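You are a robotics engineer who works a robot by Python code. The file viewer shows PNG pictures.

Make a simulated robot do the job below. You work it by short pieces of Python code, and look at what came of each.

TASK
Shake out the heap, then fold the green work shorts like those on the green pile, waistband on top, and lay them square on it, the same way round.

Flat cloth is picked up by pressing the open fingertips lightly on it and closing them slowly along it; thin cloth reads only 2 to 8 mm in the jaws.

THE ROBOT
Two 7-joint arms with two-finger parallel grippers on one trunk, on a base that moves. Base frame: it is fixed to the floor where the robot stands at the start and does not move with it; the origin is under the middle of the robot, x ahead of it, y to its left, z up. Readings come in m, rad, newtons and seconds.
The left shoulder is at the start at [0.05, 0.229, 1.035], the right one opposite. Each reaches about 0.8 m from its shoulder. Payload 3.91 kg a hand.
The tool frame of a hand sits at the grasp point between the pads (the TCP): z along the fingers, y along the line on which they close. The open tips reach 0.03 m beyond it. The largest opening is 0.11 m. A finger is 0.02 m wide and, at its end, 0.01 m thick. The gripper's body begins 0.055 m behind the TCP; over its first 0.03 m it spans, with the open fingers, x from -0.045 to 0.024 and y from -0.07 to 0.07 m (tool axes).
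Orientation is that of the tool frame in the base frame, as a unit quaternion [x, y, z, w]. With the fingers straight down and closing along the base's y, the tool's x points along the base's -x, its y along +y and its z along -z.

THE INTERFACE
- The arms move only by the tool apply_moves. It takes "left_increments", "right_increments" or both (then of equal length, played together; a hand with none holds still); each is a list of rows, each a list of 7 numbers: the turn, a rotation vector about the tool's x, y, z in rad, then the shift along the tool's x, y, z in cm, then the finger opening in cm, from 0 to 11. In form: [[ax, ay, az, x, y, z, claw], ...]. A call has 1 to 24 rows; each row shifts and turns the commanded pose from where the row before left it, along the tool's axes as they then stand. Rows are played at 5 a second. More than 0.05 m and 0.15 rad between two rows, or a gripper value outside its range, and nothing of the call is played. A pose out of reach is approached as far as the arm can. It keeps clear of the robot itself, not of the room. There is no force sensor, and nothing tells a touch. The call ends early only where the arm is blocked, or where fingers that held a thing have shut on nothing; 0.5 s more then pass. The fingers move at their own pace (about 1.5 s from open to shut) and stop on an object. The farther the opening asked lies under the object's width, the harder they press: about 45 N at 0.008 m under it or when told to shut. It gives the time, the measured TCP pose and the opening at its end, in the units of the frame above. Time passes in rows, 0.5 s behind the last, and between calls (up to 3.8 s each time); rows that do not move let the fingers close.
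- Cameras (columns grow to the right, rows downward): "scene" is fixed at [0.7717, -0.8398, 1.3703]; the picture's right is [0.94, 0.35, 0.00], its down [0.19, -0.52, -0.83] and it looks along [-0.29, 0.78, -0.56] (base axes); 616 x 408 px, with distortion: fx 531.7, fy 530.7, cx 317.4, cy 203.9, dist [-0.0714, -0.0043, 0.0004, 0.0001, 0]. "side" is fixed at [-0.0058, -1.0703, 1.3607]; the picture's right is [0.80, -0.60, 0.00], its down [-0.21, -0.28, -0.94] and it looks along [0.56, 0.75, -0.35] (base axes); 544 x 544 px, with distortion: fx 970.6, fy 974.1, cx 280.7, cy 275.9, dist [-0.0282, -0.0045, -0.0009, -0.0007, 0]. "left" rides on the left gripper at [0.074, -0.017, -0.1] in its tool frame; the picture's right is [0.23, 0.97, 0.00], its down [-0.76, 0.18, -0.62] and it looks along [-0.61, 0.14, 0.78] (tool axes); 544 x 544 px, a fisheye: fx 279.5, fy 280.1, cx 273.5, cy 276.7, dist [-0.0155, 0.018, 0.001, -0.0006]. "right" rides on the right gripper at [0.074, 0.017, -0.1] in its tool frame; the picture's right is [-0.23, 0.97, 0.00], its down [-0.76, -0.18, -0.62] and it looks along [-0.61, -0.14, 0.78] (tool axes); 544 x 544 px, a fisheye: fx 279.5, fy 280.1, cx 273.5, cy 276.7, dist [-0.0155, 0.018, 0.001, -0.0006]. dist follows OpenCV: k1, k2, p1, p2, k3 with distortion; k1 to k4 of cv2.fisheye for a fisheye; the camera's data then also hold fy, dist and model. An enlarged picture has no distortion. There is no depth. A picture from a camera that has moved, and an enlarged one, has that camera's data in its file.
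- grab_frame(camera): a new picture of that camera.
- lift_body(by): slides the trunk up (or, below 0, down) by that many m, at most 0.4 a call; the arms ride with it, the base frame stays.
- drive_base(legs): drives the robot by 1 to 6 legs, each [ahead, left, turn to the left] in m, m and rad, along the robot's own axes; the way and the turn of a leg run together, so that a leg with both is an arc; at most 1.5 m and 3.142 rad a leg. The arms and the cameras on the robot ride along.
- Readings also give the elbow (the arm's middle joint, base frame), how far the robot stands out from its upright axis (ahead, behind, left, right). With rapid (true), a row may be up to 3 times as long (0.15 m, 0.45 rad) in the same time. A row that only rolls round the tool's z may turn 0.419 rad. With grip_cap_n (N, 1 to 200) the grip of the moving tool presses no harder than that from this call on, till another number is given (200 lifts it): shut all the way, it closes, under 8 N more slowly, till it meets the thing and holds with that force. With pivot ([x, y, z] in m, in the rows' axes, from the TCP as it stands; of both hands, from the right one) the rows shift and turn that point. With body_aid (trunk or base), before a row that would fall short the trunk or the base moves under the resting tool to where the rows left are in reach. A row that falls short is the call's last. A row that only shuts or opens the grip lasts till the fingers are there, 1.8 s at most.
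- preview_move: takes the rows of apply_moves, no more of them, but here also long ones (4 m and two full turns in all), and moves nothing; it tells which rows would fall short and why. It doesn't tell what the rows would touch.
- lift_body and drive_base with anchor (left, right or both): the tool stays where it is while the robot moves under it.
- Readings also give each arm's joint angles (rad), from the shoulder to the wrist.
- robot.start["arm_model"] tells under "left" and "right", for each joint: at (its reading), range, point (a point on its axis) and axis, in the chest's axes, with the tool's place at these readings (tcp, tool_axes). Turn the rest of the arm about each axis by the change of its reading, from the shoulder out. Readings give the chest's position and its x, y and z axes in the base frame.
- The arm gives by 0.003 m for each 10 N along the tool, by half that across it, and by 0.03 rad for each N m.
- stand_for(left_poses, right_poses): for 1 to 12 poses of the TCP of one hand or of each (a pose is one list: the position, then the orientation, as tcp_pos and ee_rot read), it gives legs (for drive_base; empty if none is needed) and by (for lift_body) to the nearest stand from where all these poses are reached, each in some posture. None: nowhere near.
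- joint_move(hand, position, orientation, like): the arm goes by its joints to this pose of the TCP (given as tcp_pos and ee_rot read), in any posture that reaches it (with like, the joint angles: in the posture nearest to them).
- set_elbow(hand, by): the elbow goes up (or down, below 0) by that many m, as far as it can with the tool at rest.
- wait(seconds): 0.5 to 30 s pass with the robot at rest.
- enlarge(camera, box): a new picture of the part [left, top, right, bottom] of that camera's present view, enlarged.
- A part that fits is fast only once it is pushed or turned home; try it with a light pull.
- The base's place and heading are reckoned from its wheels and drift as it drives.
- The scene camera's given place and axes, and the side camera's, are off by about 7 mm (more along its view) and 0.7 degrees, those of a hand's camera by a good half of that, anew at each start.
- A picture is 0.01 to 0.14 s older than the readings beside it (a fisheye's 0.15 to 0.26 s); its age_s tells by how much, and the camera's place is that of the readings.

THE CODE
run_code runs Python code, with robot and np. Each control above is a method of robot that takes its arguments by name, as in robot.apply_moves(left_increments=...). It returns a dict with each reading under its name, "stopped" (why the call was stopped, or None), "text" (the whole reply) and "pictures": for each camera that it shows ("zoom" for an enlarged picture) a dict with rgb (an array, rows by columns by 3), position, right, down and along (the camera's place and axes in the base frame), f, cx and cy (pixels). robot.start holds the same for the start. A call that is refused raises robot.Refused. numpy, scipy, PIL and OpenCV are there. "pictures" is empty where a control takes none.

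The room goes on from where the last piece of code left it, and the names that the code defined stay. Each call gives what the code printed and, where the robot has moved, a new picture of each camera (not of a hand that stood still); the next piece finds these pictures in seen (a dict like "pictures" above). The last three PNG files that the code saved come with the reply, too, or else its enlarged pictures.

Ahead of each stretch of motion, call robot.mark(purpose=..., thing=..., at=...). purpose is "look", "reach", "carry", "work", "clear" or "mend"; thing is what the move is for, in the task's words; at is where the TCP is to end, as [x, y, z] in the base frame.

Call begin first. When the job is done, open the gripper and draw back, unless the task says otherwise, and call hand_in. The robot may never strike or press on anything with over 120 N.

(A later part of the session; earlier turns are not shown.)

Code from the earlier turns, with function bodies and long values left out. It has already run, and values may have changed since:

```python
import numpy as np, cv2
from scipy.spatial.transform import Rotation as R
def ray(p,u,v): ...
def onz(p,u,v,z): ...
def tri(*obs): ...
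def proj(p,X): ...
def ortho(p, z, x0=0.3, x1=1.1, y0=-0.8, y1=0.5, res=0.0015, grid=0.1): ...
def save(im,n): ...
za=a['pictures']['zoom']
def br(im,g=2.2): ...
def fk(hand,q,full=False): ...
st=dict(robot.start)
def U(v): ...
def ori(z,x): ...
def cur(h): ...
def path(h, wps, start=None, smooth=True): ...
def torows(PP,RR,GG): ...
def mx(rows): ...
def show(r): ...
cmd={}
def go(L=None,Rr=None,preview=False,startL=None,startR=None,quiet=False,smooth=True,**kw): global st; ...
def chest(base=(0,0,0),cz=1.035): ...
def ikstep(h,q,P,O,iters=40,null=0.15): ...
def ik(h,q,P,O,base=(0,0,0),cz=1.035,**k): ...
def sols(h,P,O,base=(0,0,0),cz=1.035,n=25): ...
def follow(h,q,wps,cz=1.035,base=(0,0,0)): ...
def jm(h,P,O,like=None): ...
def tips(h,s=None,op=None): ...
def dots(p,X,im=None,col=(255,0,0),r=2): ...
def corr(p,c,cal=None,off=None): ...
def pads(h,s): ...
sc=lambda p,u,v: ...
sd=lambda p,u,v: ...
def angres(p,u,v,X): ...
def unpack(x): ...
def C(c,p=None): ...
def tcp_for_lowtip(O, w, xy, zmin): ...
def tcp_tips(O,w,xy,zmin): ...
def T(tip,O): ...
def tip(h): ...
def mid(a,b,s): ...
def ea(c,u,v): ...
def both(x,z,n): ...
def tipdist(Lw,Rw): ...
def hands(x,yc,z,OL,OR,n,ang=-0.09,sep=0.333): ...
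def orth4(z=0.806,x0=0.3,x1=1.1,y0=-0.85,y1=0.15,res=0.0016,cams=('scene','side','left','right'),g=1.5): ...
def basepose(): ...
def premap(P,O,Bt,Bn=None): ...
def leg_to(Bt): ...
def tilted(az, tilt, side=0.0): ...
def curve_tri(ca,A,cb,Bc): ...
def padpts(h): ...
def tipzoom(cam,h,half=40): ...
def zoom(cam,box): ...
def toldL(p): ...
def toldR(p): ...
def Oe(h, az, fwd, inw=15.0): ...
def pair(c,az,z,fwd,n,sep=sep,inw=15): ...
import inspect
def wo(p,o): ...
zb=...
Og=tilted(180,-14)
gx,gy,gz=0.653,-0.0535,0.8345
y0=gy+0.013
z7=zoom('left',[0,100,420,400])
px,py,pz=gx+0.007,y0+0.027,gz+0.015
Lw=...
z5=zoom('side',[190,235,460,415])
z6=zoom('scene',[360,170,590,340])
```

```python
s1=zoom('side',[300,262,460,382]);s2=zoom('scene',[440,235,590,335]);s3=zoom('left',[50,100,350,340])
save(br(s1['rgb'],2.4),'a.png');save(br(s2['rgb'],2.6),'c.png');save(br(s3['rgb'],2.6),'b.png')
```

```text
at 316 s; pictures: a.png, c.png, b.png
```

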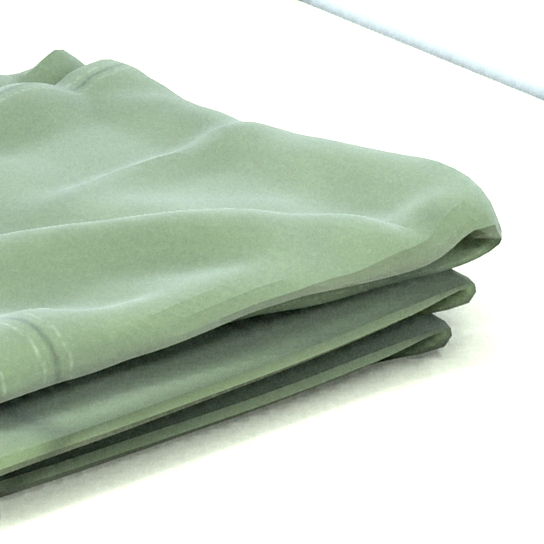

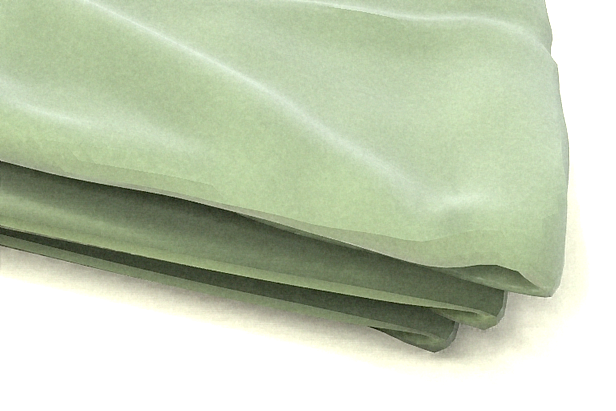

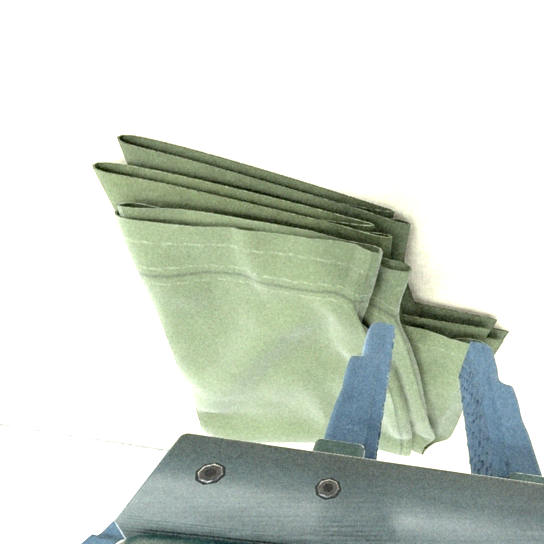

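```python
OR_=Oe('right',0,10,5)
Lw=[(T((0.57,0.17,1.02),Og),Og,8,9)]
Rw=[(T((0.62,-0.36,1.03),OR_),OR_,8,9)]
pv=go(Lw,Rw,startL=cmd['left'],startR=cmd['right'],preview=True)
if 'every row' in pv['text']:
    robot.mark(purpose='clear',thing='green work shorts',at=[float(v) for v in Rw[-1][0]])
    r=go(Lw,Rw,startL=cmd['left'],startR=cmd['right'])
    z5=zoom('side',[190,235,460,415]);z6=zoom('scene',[360,170,590,340])
    save(br(z5['rgb'],1.8),'a.png');save(np.vstack([br(za['rgb'],1.8),br(z6['rgb'],1.8)]),'c.png')
    im=ortho(C('scene',z6),0.847,0.6,0.98,-0.28,0.14,0.0006,0.05)
    ref=np.array([(0.656,-0.218),(0.920,-0.210),(0.922,0.059),(0.738,0.090),(0.724,0.071),(0.724,-0.01),(0.658,-0.027)])
    pp=np.stack([(0.14-ref[:,1])/0.0006,(0.98-ref[:,0])/0.0006],1).astype(np.int32)
    im=br(im,1.6);cv2.polylines(im,[pp],True,(255,0,0),1);save(im,'o.png')
```

```text
left rows (9, np.float64(0.0), np.float64(1.99))
right rows (9, np.float64(0.021), np.float64(3.41))
every row is in reach
left rows (9, np.float64(0.0), np.float64(1.99))
right rows (9, np.float64(0.021), np.float64(3.41))
left err mm [ 14.2 -54.4 -17.7] rad 0.024
right err mm [ 66.4  44.4 -11.8] rad 0.06
stopped stopped in row 9 (left hand): the arm was blocked; the commanded pose is now the measured one
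time 319.0
left_tcp_pos [0.5769, 0.1156, 1.0314]
left_opening 0.08
left_joint angles [2.196, 0.979, -1.899, 2.222, -1.412, 1.443, -1.962]
left_elbow [0.4011, 0.3889, 1.2191]
right_tcp_pos [0.6812, -0.3182, 1.0476]
right_opening 0.0802
right_joint angles [2.037, 0.899, -1.806, 1.768, -1.356, 1.414, -0.747]
right_elbow [0.4271, -0.5458, 1.2032]
robot x, y, heading [0.193, -0.0857, -0.01]
chest position [0.1904, -0.0891, 1.1137]
at 319 s; pictures: scene, right, left, side, a.png, c.png, o.png
```

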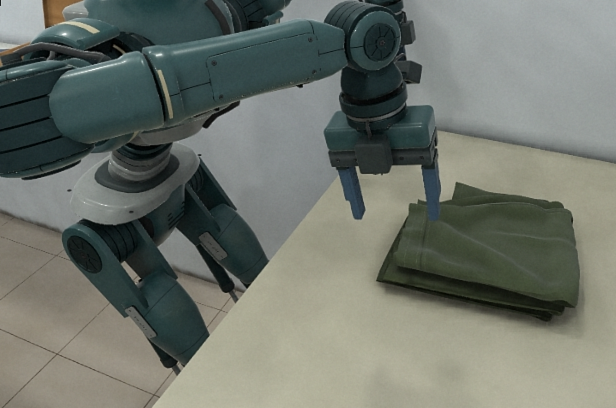

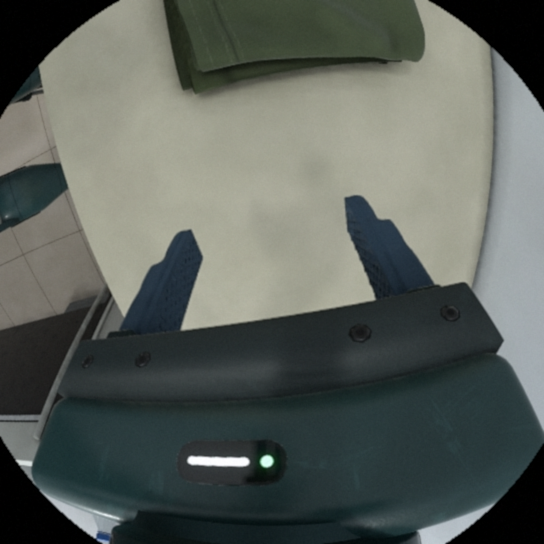

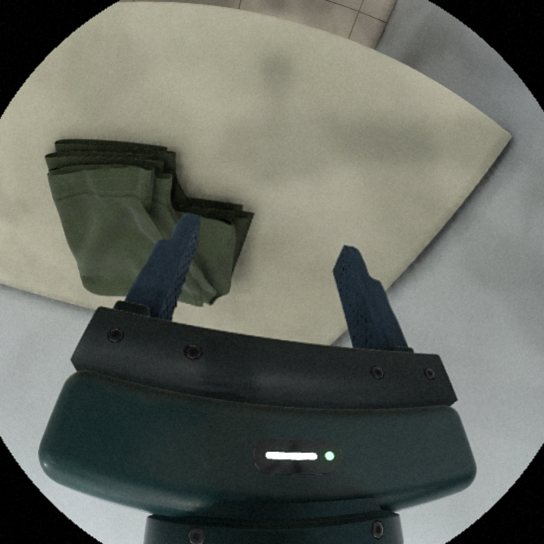

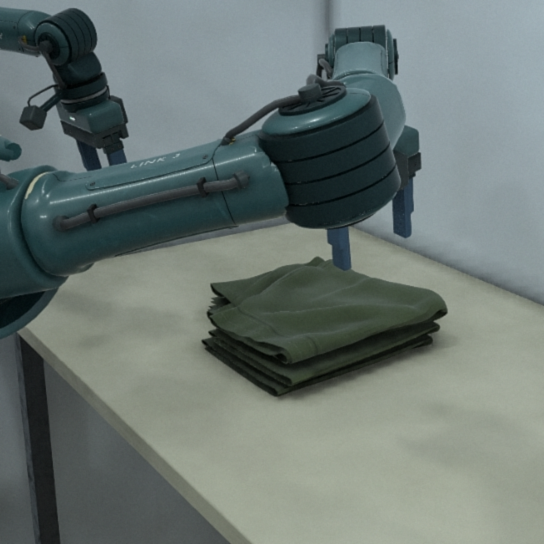

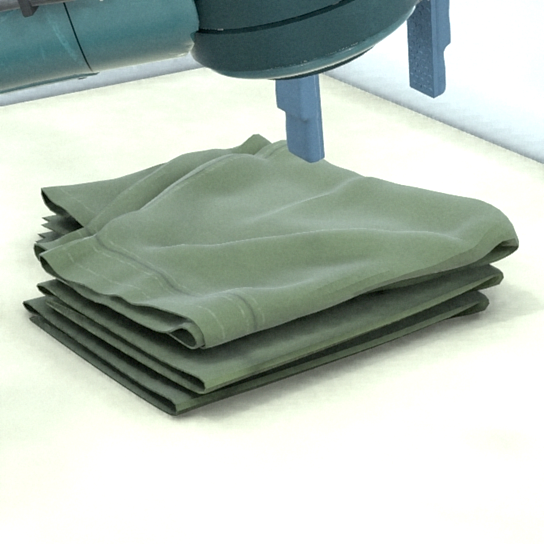

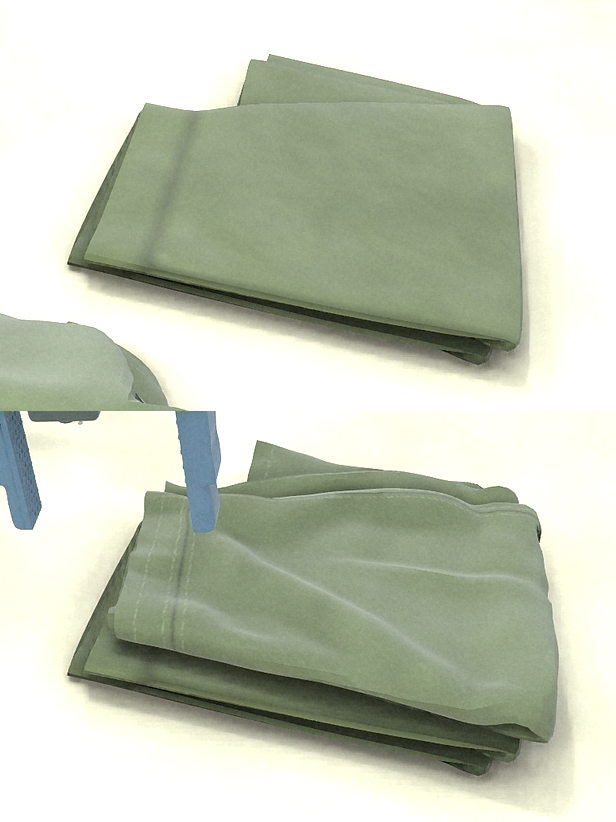

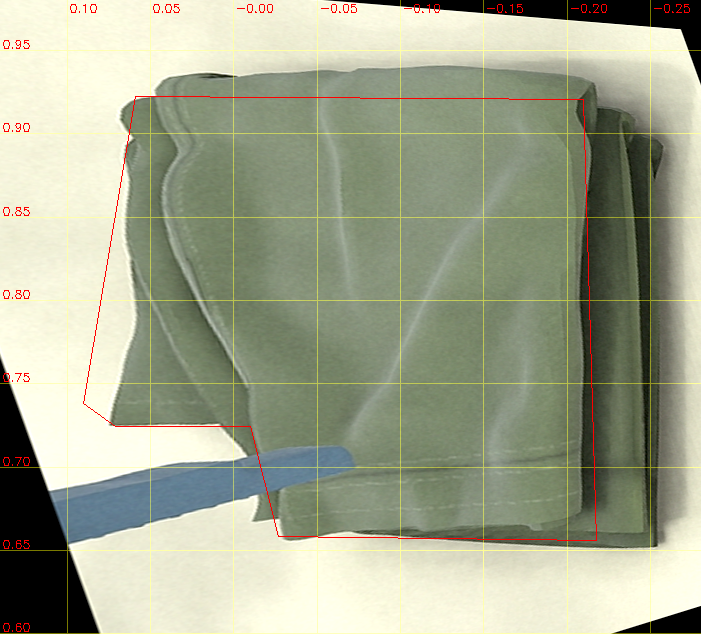

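```python
print(r['text'])
for c in ['scene','side','left','right']:
    seen[c]=robot.grab_frame(camera=c)['pictures'][c]
print('table corner near-left',np.round(onz(C('scene'),385,122,0.80),3),'far-left',np.round(onz(C('side'),328,217,0.80),3))
print('wall foot (scene)',[np.round(onz(C('scene'),u,v,0.0),3) for u,v in [(20,218),(60,232),(215,283)]])
E=np.array(st['left_elbow']);print('elbow px',proj(C('scene'),E),proj(C('side'),E))
k1=zoom('scene',[0,0,460,306]);k2=zoom('side',[0,0,300,300])
save(br(k1['rgb'],1.4),'a.png');save(br(k2['rgb'],1.4),'b.png');save(robot.start['pictures']['scene']['rgb'],'c.png')
```

```text
time: 319.0
left_tcp_pos: [0.5769, 0.1156, 1.0314]
left_ee_rot: [0.011, 0.992, 0.005, 0.123]
left_opening: 0.08
left_joint angles: [2.196, 0.979, -1.899, 2.222, -1.412, 1.443, -1.962]
left_elbow: [0.4011, 0.3889, 1.2191]
right_tcp_pos: [0.6812, -0.3182, 1.0476]
right_ee_rot: [0.694, 0.709, 0.12, 0.039]
right_opening: 0.0802
right_joint angles: [2.037, 0.899, -1.806, 1.768, -1.356, 1.414, -0.747]
right_elbow: [0.4271, -0.5458, 1.2032]
left joints allow a turn about the tool's z of: [1.047, -5.061]
right joints allow a turn about the tool's z of: [3.84, -2.269]
trunk travel left (down, up): [-0.333, 0.17]
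robot x, y, heading: [0.193, -0.0857, -0.01]
stands out: [0.55, 0.3, 0.54, 0.53]
chest position: [0.1904, -0.0891, 1.1137]
chest axes: [[1.0, -0.006, 0.0015], [0.006, 1.0, 0.004], [-0.0015, -0.004, 1.0]]
stopped in row 9 (left hand): the arm was blocked; the commanded pose is now the measured one
table corner near-left [0.509 0.395 0.8  ] far-left [1.187 0.355 0.8  ]
wall foot (scene) [array([-1.192,  0.543,  0.   ]), array([-0.932,  0.522,  0.   ]), array([-0.12 ,  0.467,  0.   ])]
elbow px [[348.3526 -56.9934]] [[-106.9581   20.3437]]
at 319 s; pictures: a.png, b.png, c.png
```

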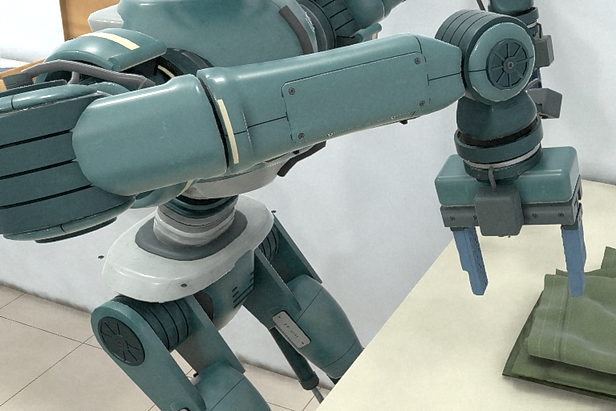

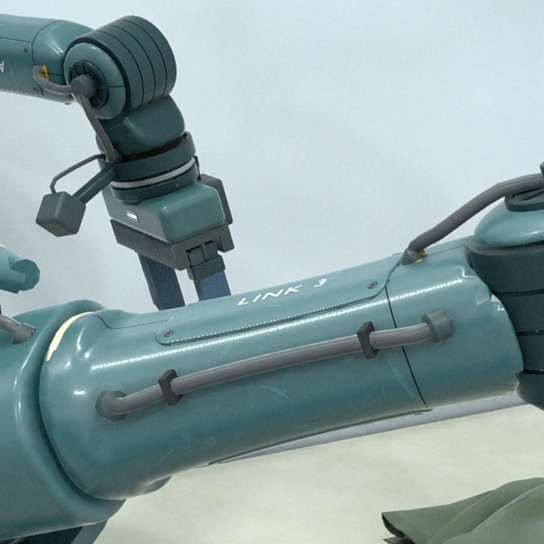

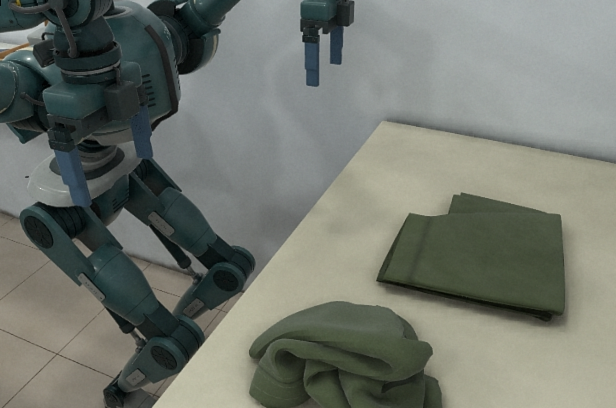

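```python
p,o=cur('left')
Lw=[(np.array([0.605,0.035,1.06]),o,8,6)]
pv=go(Lw,None,preview=True)
if 'every row' in pv['text']:
    robot.mark(purpose='mend',thing='left arm, away from the wall',at=[0.605,0.035,1.06])
    r=go(Lw,None)
    print(r['text'])
    z5=zoom('side',[190,235,460,415]);z6=zoom('scene',[360,170,590,340])
    save(br(z5['rgb'],1.8),'a.png');save(np.vstack([br(za['rgb'],1.8),br(z6['rgb'],1.8)]),'c.png')
```

```text
left rows (6, np.float64(0.0), np.float64(1.5))
every row is in reach
left rows (6, np.float64(0.0), np.float64(1.5))
left err mm [-25.6  78.8 -31. ] rad 0.005
stopped stopped in row 2 (left hand): the arm was blocked; the commanded pose is now the measured one
time 319.8
left_tcp_pos [0.5794, 0.1138, 1.029]
left_opening 0.08
left_joint angles [2.19, 0.965, -1.895, 2.215, -1.41, 1.44, -1.955]
left_elbow [0.405, 0.3861, 1.219]
right_tcp_pos [0.6836, -0.317, 1.0466]
right_opening 0.0802
right_joint angles [2.033, 0.899, -1.806, 1.766, -1.36, 1.407, -0.747]
right_elbow [0.427, -0.547, 1.2019]
robot x, y, heading [0.1931, -0.0861, -0.012]
chest position [0.1916, -0.0869, 1.1131]
time: 319.8
left_tcp_pos: [0.5794, 0.1138, 1.029]
left_ee_rot: [0.012, 0.993, 0.004, 0.121]
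left_opening: 0.08
left_joint angles: [2.19, 0.965, -1.895, 2.215, -1.41, 1.44, -1.955]
left_elbow: [0.405, 0.3861, 1.219]
right_tcp_pos: [0.6836, -0.317, 1.0466]
right_ee_rot: [0.695, 0.708, 0.122, 0.041]
right_opening: 0.0802
right_joint angles: [2.033, 0.899, -1.806, 1.766, -1.36, 1.407, -0.747]
right_elbow: [0.427, -0.547, 1.2019]
left joints allow a turn about the tool's z of: [1.047, -5.061]
trunk travel left (down, up): [-0.333, 0.17]
robot x, y, heading: [0.1931, -0.0861, -0.012]
stands out: [0.55, 0.3, 0.54, 0.53]
chest position: [0.1916, -0.0869, 1.1131]
chest axes: [[1.0, -0.0073, 0.0001], [0.0073, 1.0, 0.0007], [-0.0001, -0.0007, 1.0]]
stopped in row 2 (left hand): the arm was blocked; the commanded pose is now the measured one
at 320 s; pictures: scene, side, a.png, c.png
```

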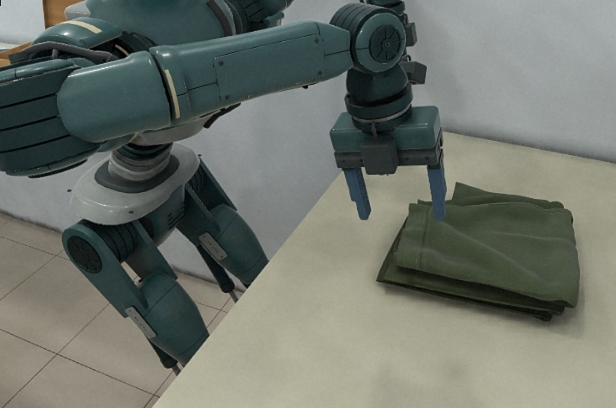

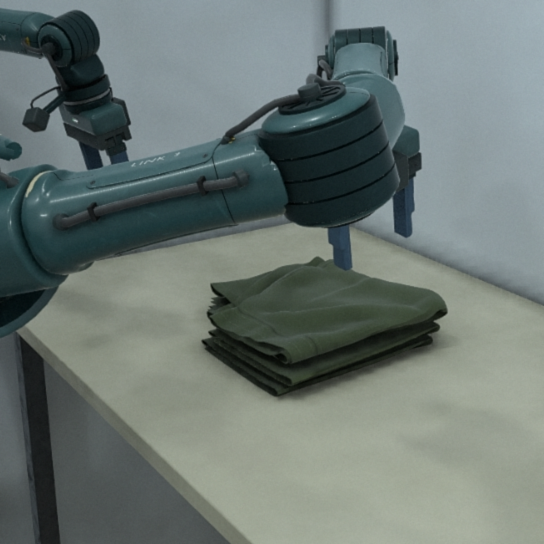

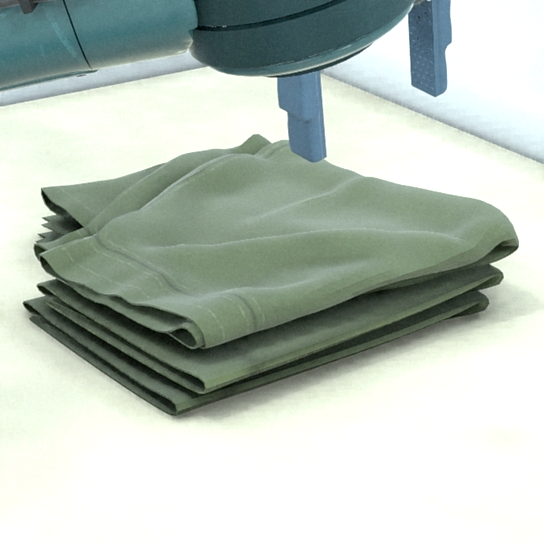

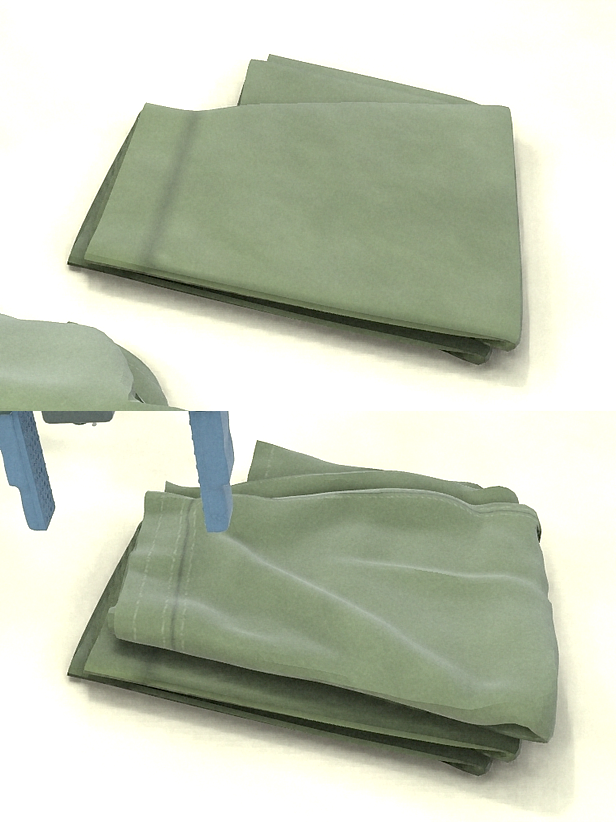

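```python
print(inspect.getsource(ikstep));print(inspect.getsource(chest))
import types
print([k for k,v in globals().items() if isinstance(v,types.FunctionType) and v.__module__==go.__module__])
AM=robot.start['arm_model']['left']
def fk_pts(q):
    pts=np.array(AM['point']+[AM['tcp']],float);ax=np.array(AM['axis'],float);TA=np.array(AM['tool_axes'],float)
    for i in range(7):
        Rm=R.from_rotvec(ax[i]/np.linalg.norm(ax[i])*(q[i]-AM['at'][i]))
        pts[i+1:]=Rm.apply(pts[i+1:]-pts[i])+pts[i]
        if i<6: ax[i+1:]=Rm.apply(ax[i+1:])
        TA=Rm.apply(TA)
    A=np.array(st['chest axes'],float);c=np.array(st['chest position'],float)
    return pts@A+c,TA@A
q0=np.array(st['left_joint angles']);q1=np.array([2.026,0.579,-1.922,2.011,-1.508,1.29,-1.751])
for s in np.linspace(0,1,6):
    P,_=fk_pts(q0+(q1-q0)*s);print(round(s,1),'elbow',np.round(P[3],3),'tcp',np.round(P[7],3))
for j in range(4):
    d=np.zeros(7);d[j]=0.01;print('joint',j+1,'elbow per rad',np.round((fk_pts(q0+d)[0][3]-fk_pts(q0)[0][3])/0.01,3))
```

```text
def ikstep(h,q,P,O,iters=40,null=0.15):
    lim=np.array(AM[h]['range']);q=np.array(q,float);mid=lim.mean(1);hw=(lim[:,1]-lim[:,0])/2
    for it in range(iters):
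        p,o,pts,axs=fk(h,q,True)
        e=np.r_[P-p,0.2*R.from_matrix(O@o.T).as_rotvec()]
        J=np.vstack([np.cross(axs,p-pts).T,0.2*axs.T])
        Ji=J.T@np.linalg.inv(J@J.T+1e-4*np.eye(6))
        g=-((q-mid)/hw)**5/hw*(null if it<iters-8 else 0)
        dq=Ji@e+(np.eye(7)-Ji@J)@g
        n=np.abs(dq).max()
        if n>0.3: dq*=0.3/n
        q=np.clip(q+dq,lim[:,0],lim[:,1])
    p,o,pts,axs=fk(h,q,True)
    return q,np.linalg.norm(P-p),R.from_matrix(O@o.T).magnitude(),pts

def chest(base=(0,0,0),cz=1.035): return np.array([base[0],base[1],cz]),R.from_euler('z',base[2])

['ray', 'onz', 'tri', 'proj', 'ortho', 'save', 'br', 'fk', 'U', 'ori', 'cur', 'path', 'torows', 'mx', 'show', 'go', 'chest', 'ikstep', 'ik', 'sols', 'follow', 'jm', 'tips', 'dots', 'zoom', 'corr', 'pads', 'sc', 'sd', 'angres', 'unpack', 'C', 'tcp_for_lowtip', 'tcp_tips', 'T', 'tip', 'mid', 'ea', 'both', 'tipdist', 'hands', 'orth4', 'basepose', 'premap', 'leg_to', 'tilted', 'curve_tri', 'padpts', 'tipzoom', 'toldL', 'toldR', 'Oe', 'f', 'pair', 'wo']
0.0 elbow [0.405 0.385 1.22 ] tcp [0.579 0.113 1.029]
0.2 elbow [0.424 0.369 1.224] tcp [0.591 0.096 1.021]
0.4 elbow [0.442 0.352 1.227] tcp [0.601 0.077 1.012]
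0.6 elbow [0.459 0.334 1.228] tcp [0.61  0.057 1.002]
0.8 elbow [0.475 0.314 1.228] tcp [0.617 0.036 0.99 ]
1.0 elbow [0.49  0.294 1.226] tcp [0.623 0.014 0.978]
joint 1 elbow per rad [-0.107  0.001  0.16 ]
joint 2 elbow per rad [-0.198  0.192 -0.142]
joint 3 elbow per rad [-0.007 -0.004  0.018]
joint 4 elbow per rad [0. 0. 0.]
at 320 s; pictures: none, as the robot has not moved
```

```python
AM=robot.start['arm_model']
A=np.array(st['chest axes'],float);c=np.array(st['chest position'],float);RA=R.from_matrix(A.T)
Pt=np.array([0.622,0.015,1.04])
qt,ep,er,_=ikstep('left',q1,RA.inv().apply(Pt-c),(RA.inv()*Og).as_matrix(),null=0.0)
print(np.round(qt,3),ep,er)
ys=[]
for s in np.linspace(0,1,6):
    p_,o_,pts_,_=fk('left',q0+(qt-q0)*s,True);e_=RA.apply(pts_[3])+c;ys.append(e_[1]+0.07*e_[0]);print(np.round(e_,3),np.round(RA.apply(p_)+c,3))
if ep<0.003 and np.all(np.diff(ys)<-0.005):
    robot.mark(purpose='mend',thing='left arm, away from the wall',at=[float(v) for v in Pt])
    r=robot.joint_move(hand='left',position=[float(v) for v in Pt],orientation=[float(v) for v in Og.as_quat()],like=[float(v) for v in qt])
    st.update(r);print(r['text'])
```

```text
[ 2.127  0.592 -1.843  1.96  -1.365  1.39  -1.82 ] 1.4220500840710912e-16 2.1595039859358744e-16
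[0.405 0.385 1.22 ] [0.579 0.113 1.029]
[0.421 0.369 1.228] [0.59  0.097 1.033]
[0.436 0.353 1.235] [0.6   0.078 1.036]
[0.45  0.335 1.241] [0.609 0.059 1.038]
[0.463 0.317 1.246] [0.616 0.037 1.039]
[0.475 0.297 1.25 ] [0.622 0.015 1.04 ]
time: 321.8
left_tcp_pos: [0.6218, 0.0149, 1.0403]
left_ee_rot: [0.002, 0.993, 0.001, 0.122]
left_opening: 0.08
left_joint angles: [2.108, 0.593, -1.819, 1.96, -1.377, 1.41, -1.819]
left_elbow: [0.4771, 0.2981, 1.2459]
right_tcp_pos: [0.6832, -0.3161, 1.0465]
right_ee_rot: [0.695, 0.708, 0.12, 0.041]
right_opening: 0.0802
right_joint angles: [2.033, 0.899, -1.806, 1.768, -1.36, 1.407, -0.745]
right_elbow: [0.427, -0.547, 1.2019]
trunk travel left (down, up): [-0.333, 0.17]
robot x, y, heading: [0.1906, -0.084, -0.007]
stands out: [0.55, 0.3, 0.45, 0.53]
chest position: [0.1917, -0.0863, 1.113]
chest axes: [[1.0, -0.0071, 0.0], [0.0071, 1.0, 0.0], [0.0, 0.0, 1.0]]
at 322 s; pictures: scene, left, side
```

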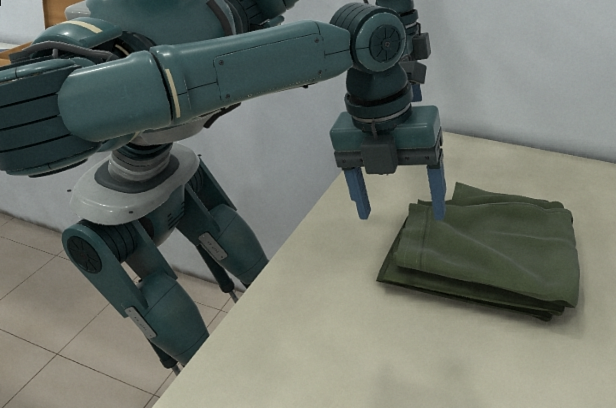

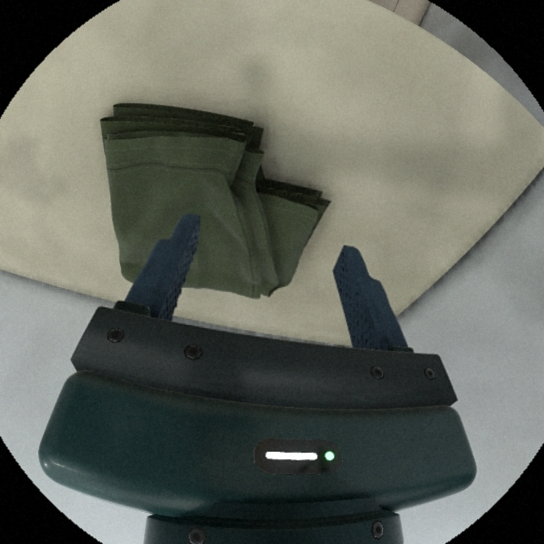

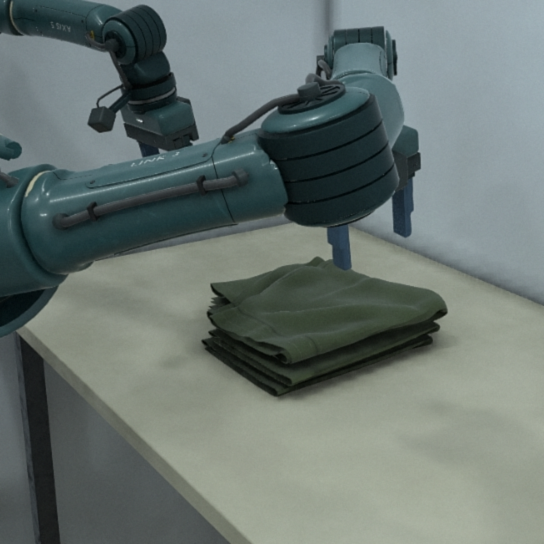

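Request:
hand_in()

```text
Handed in.
```

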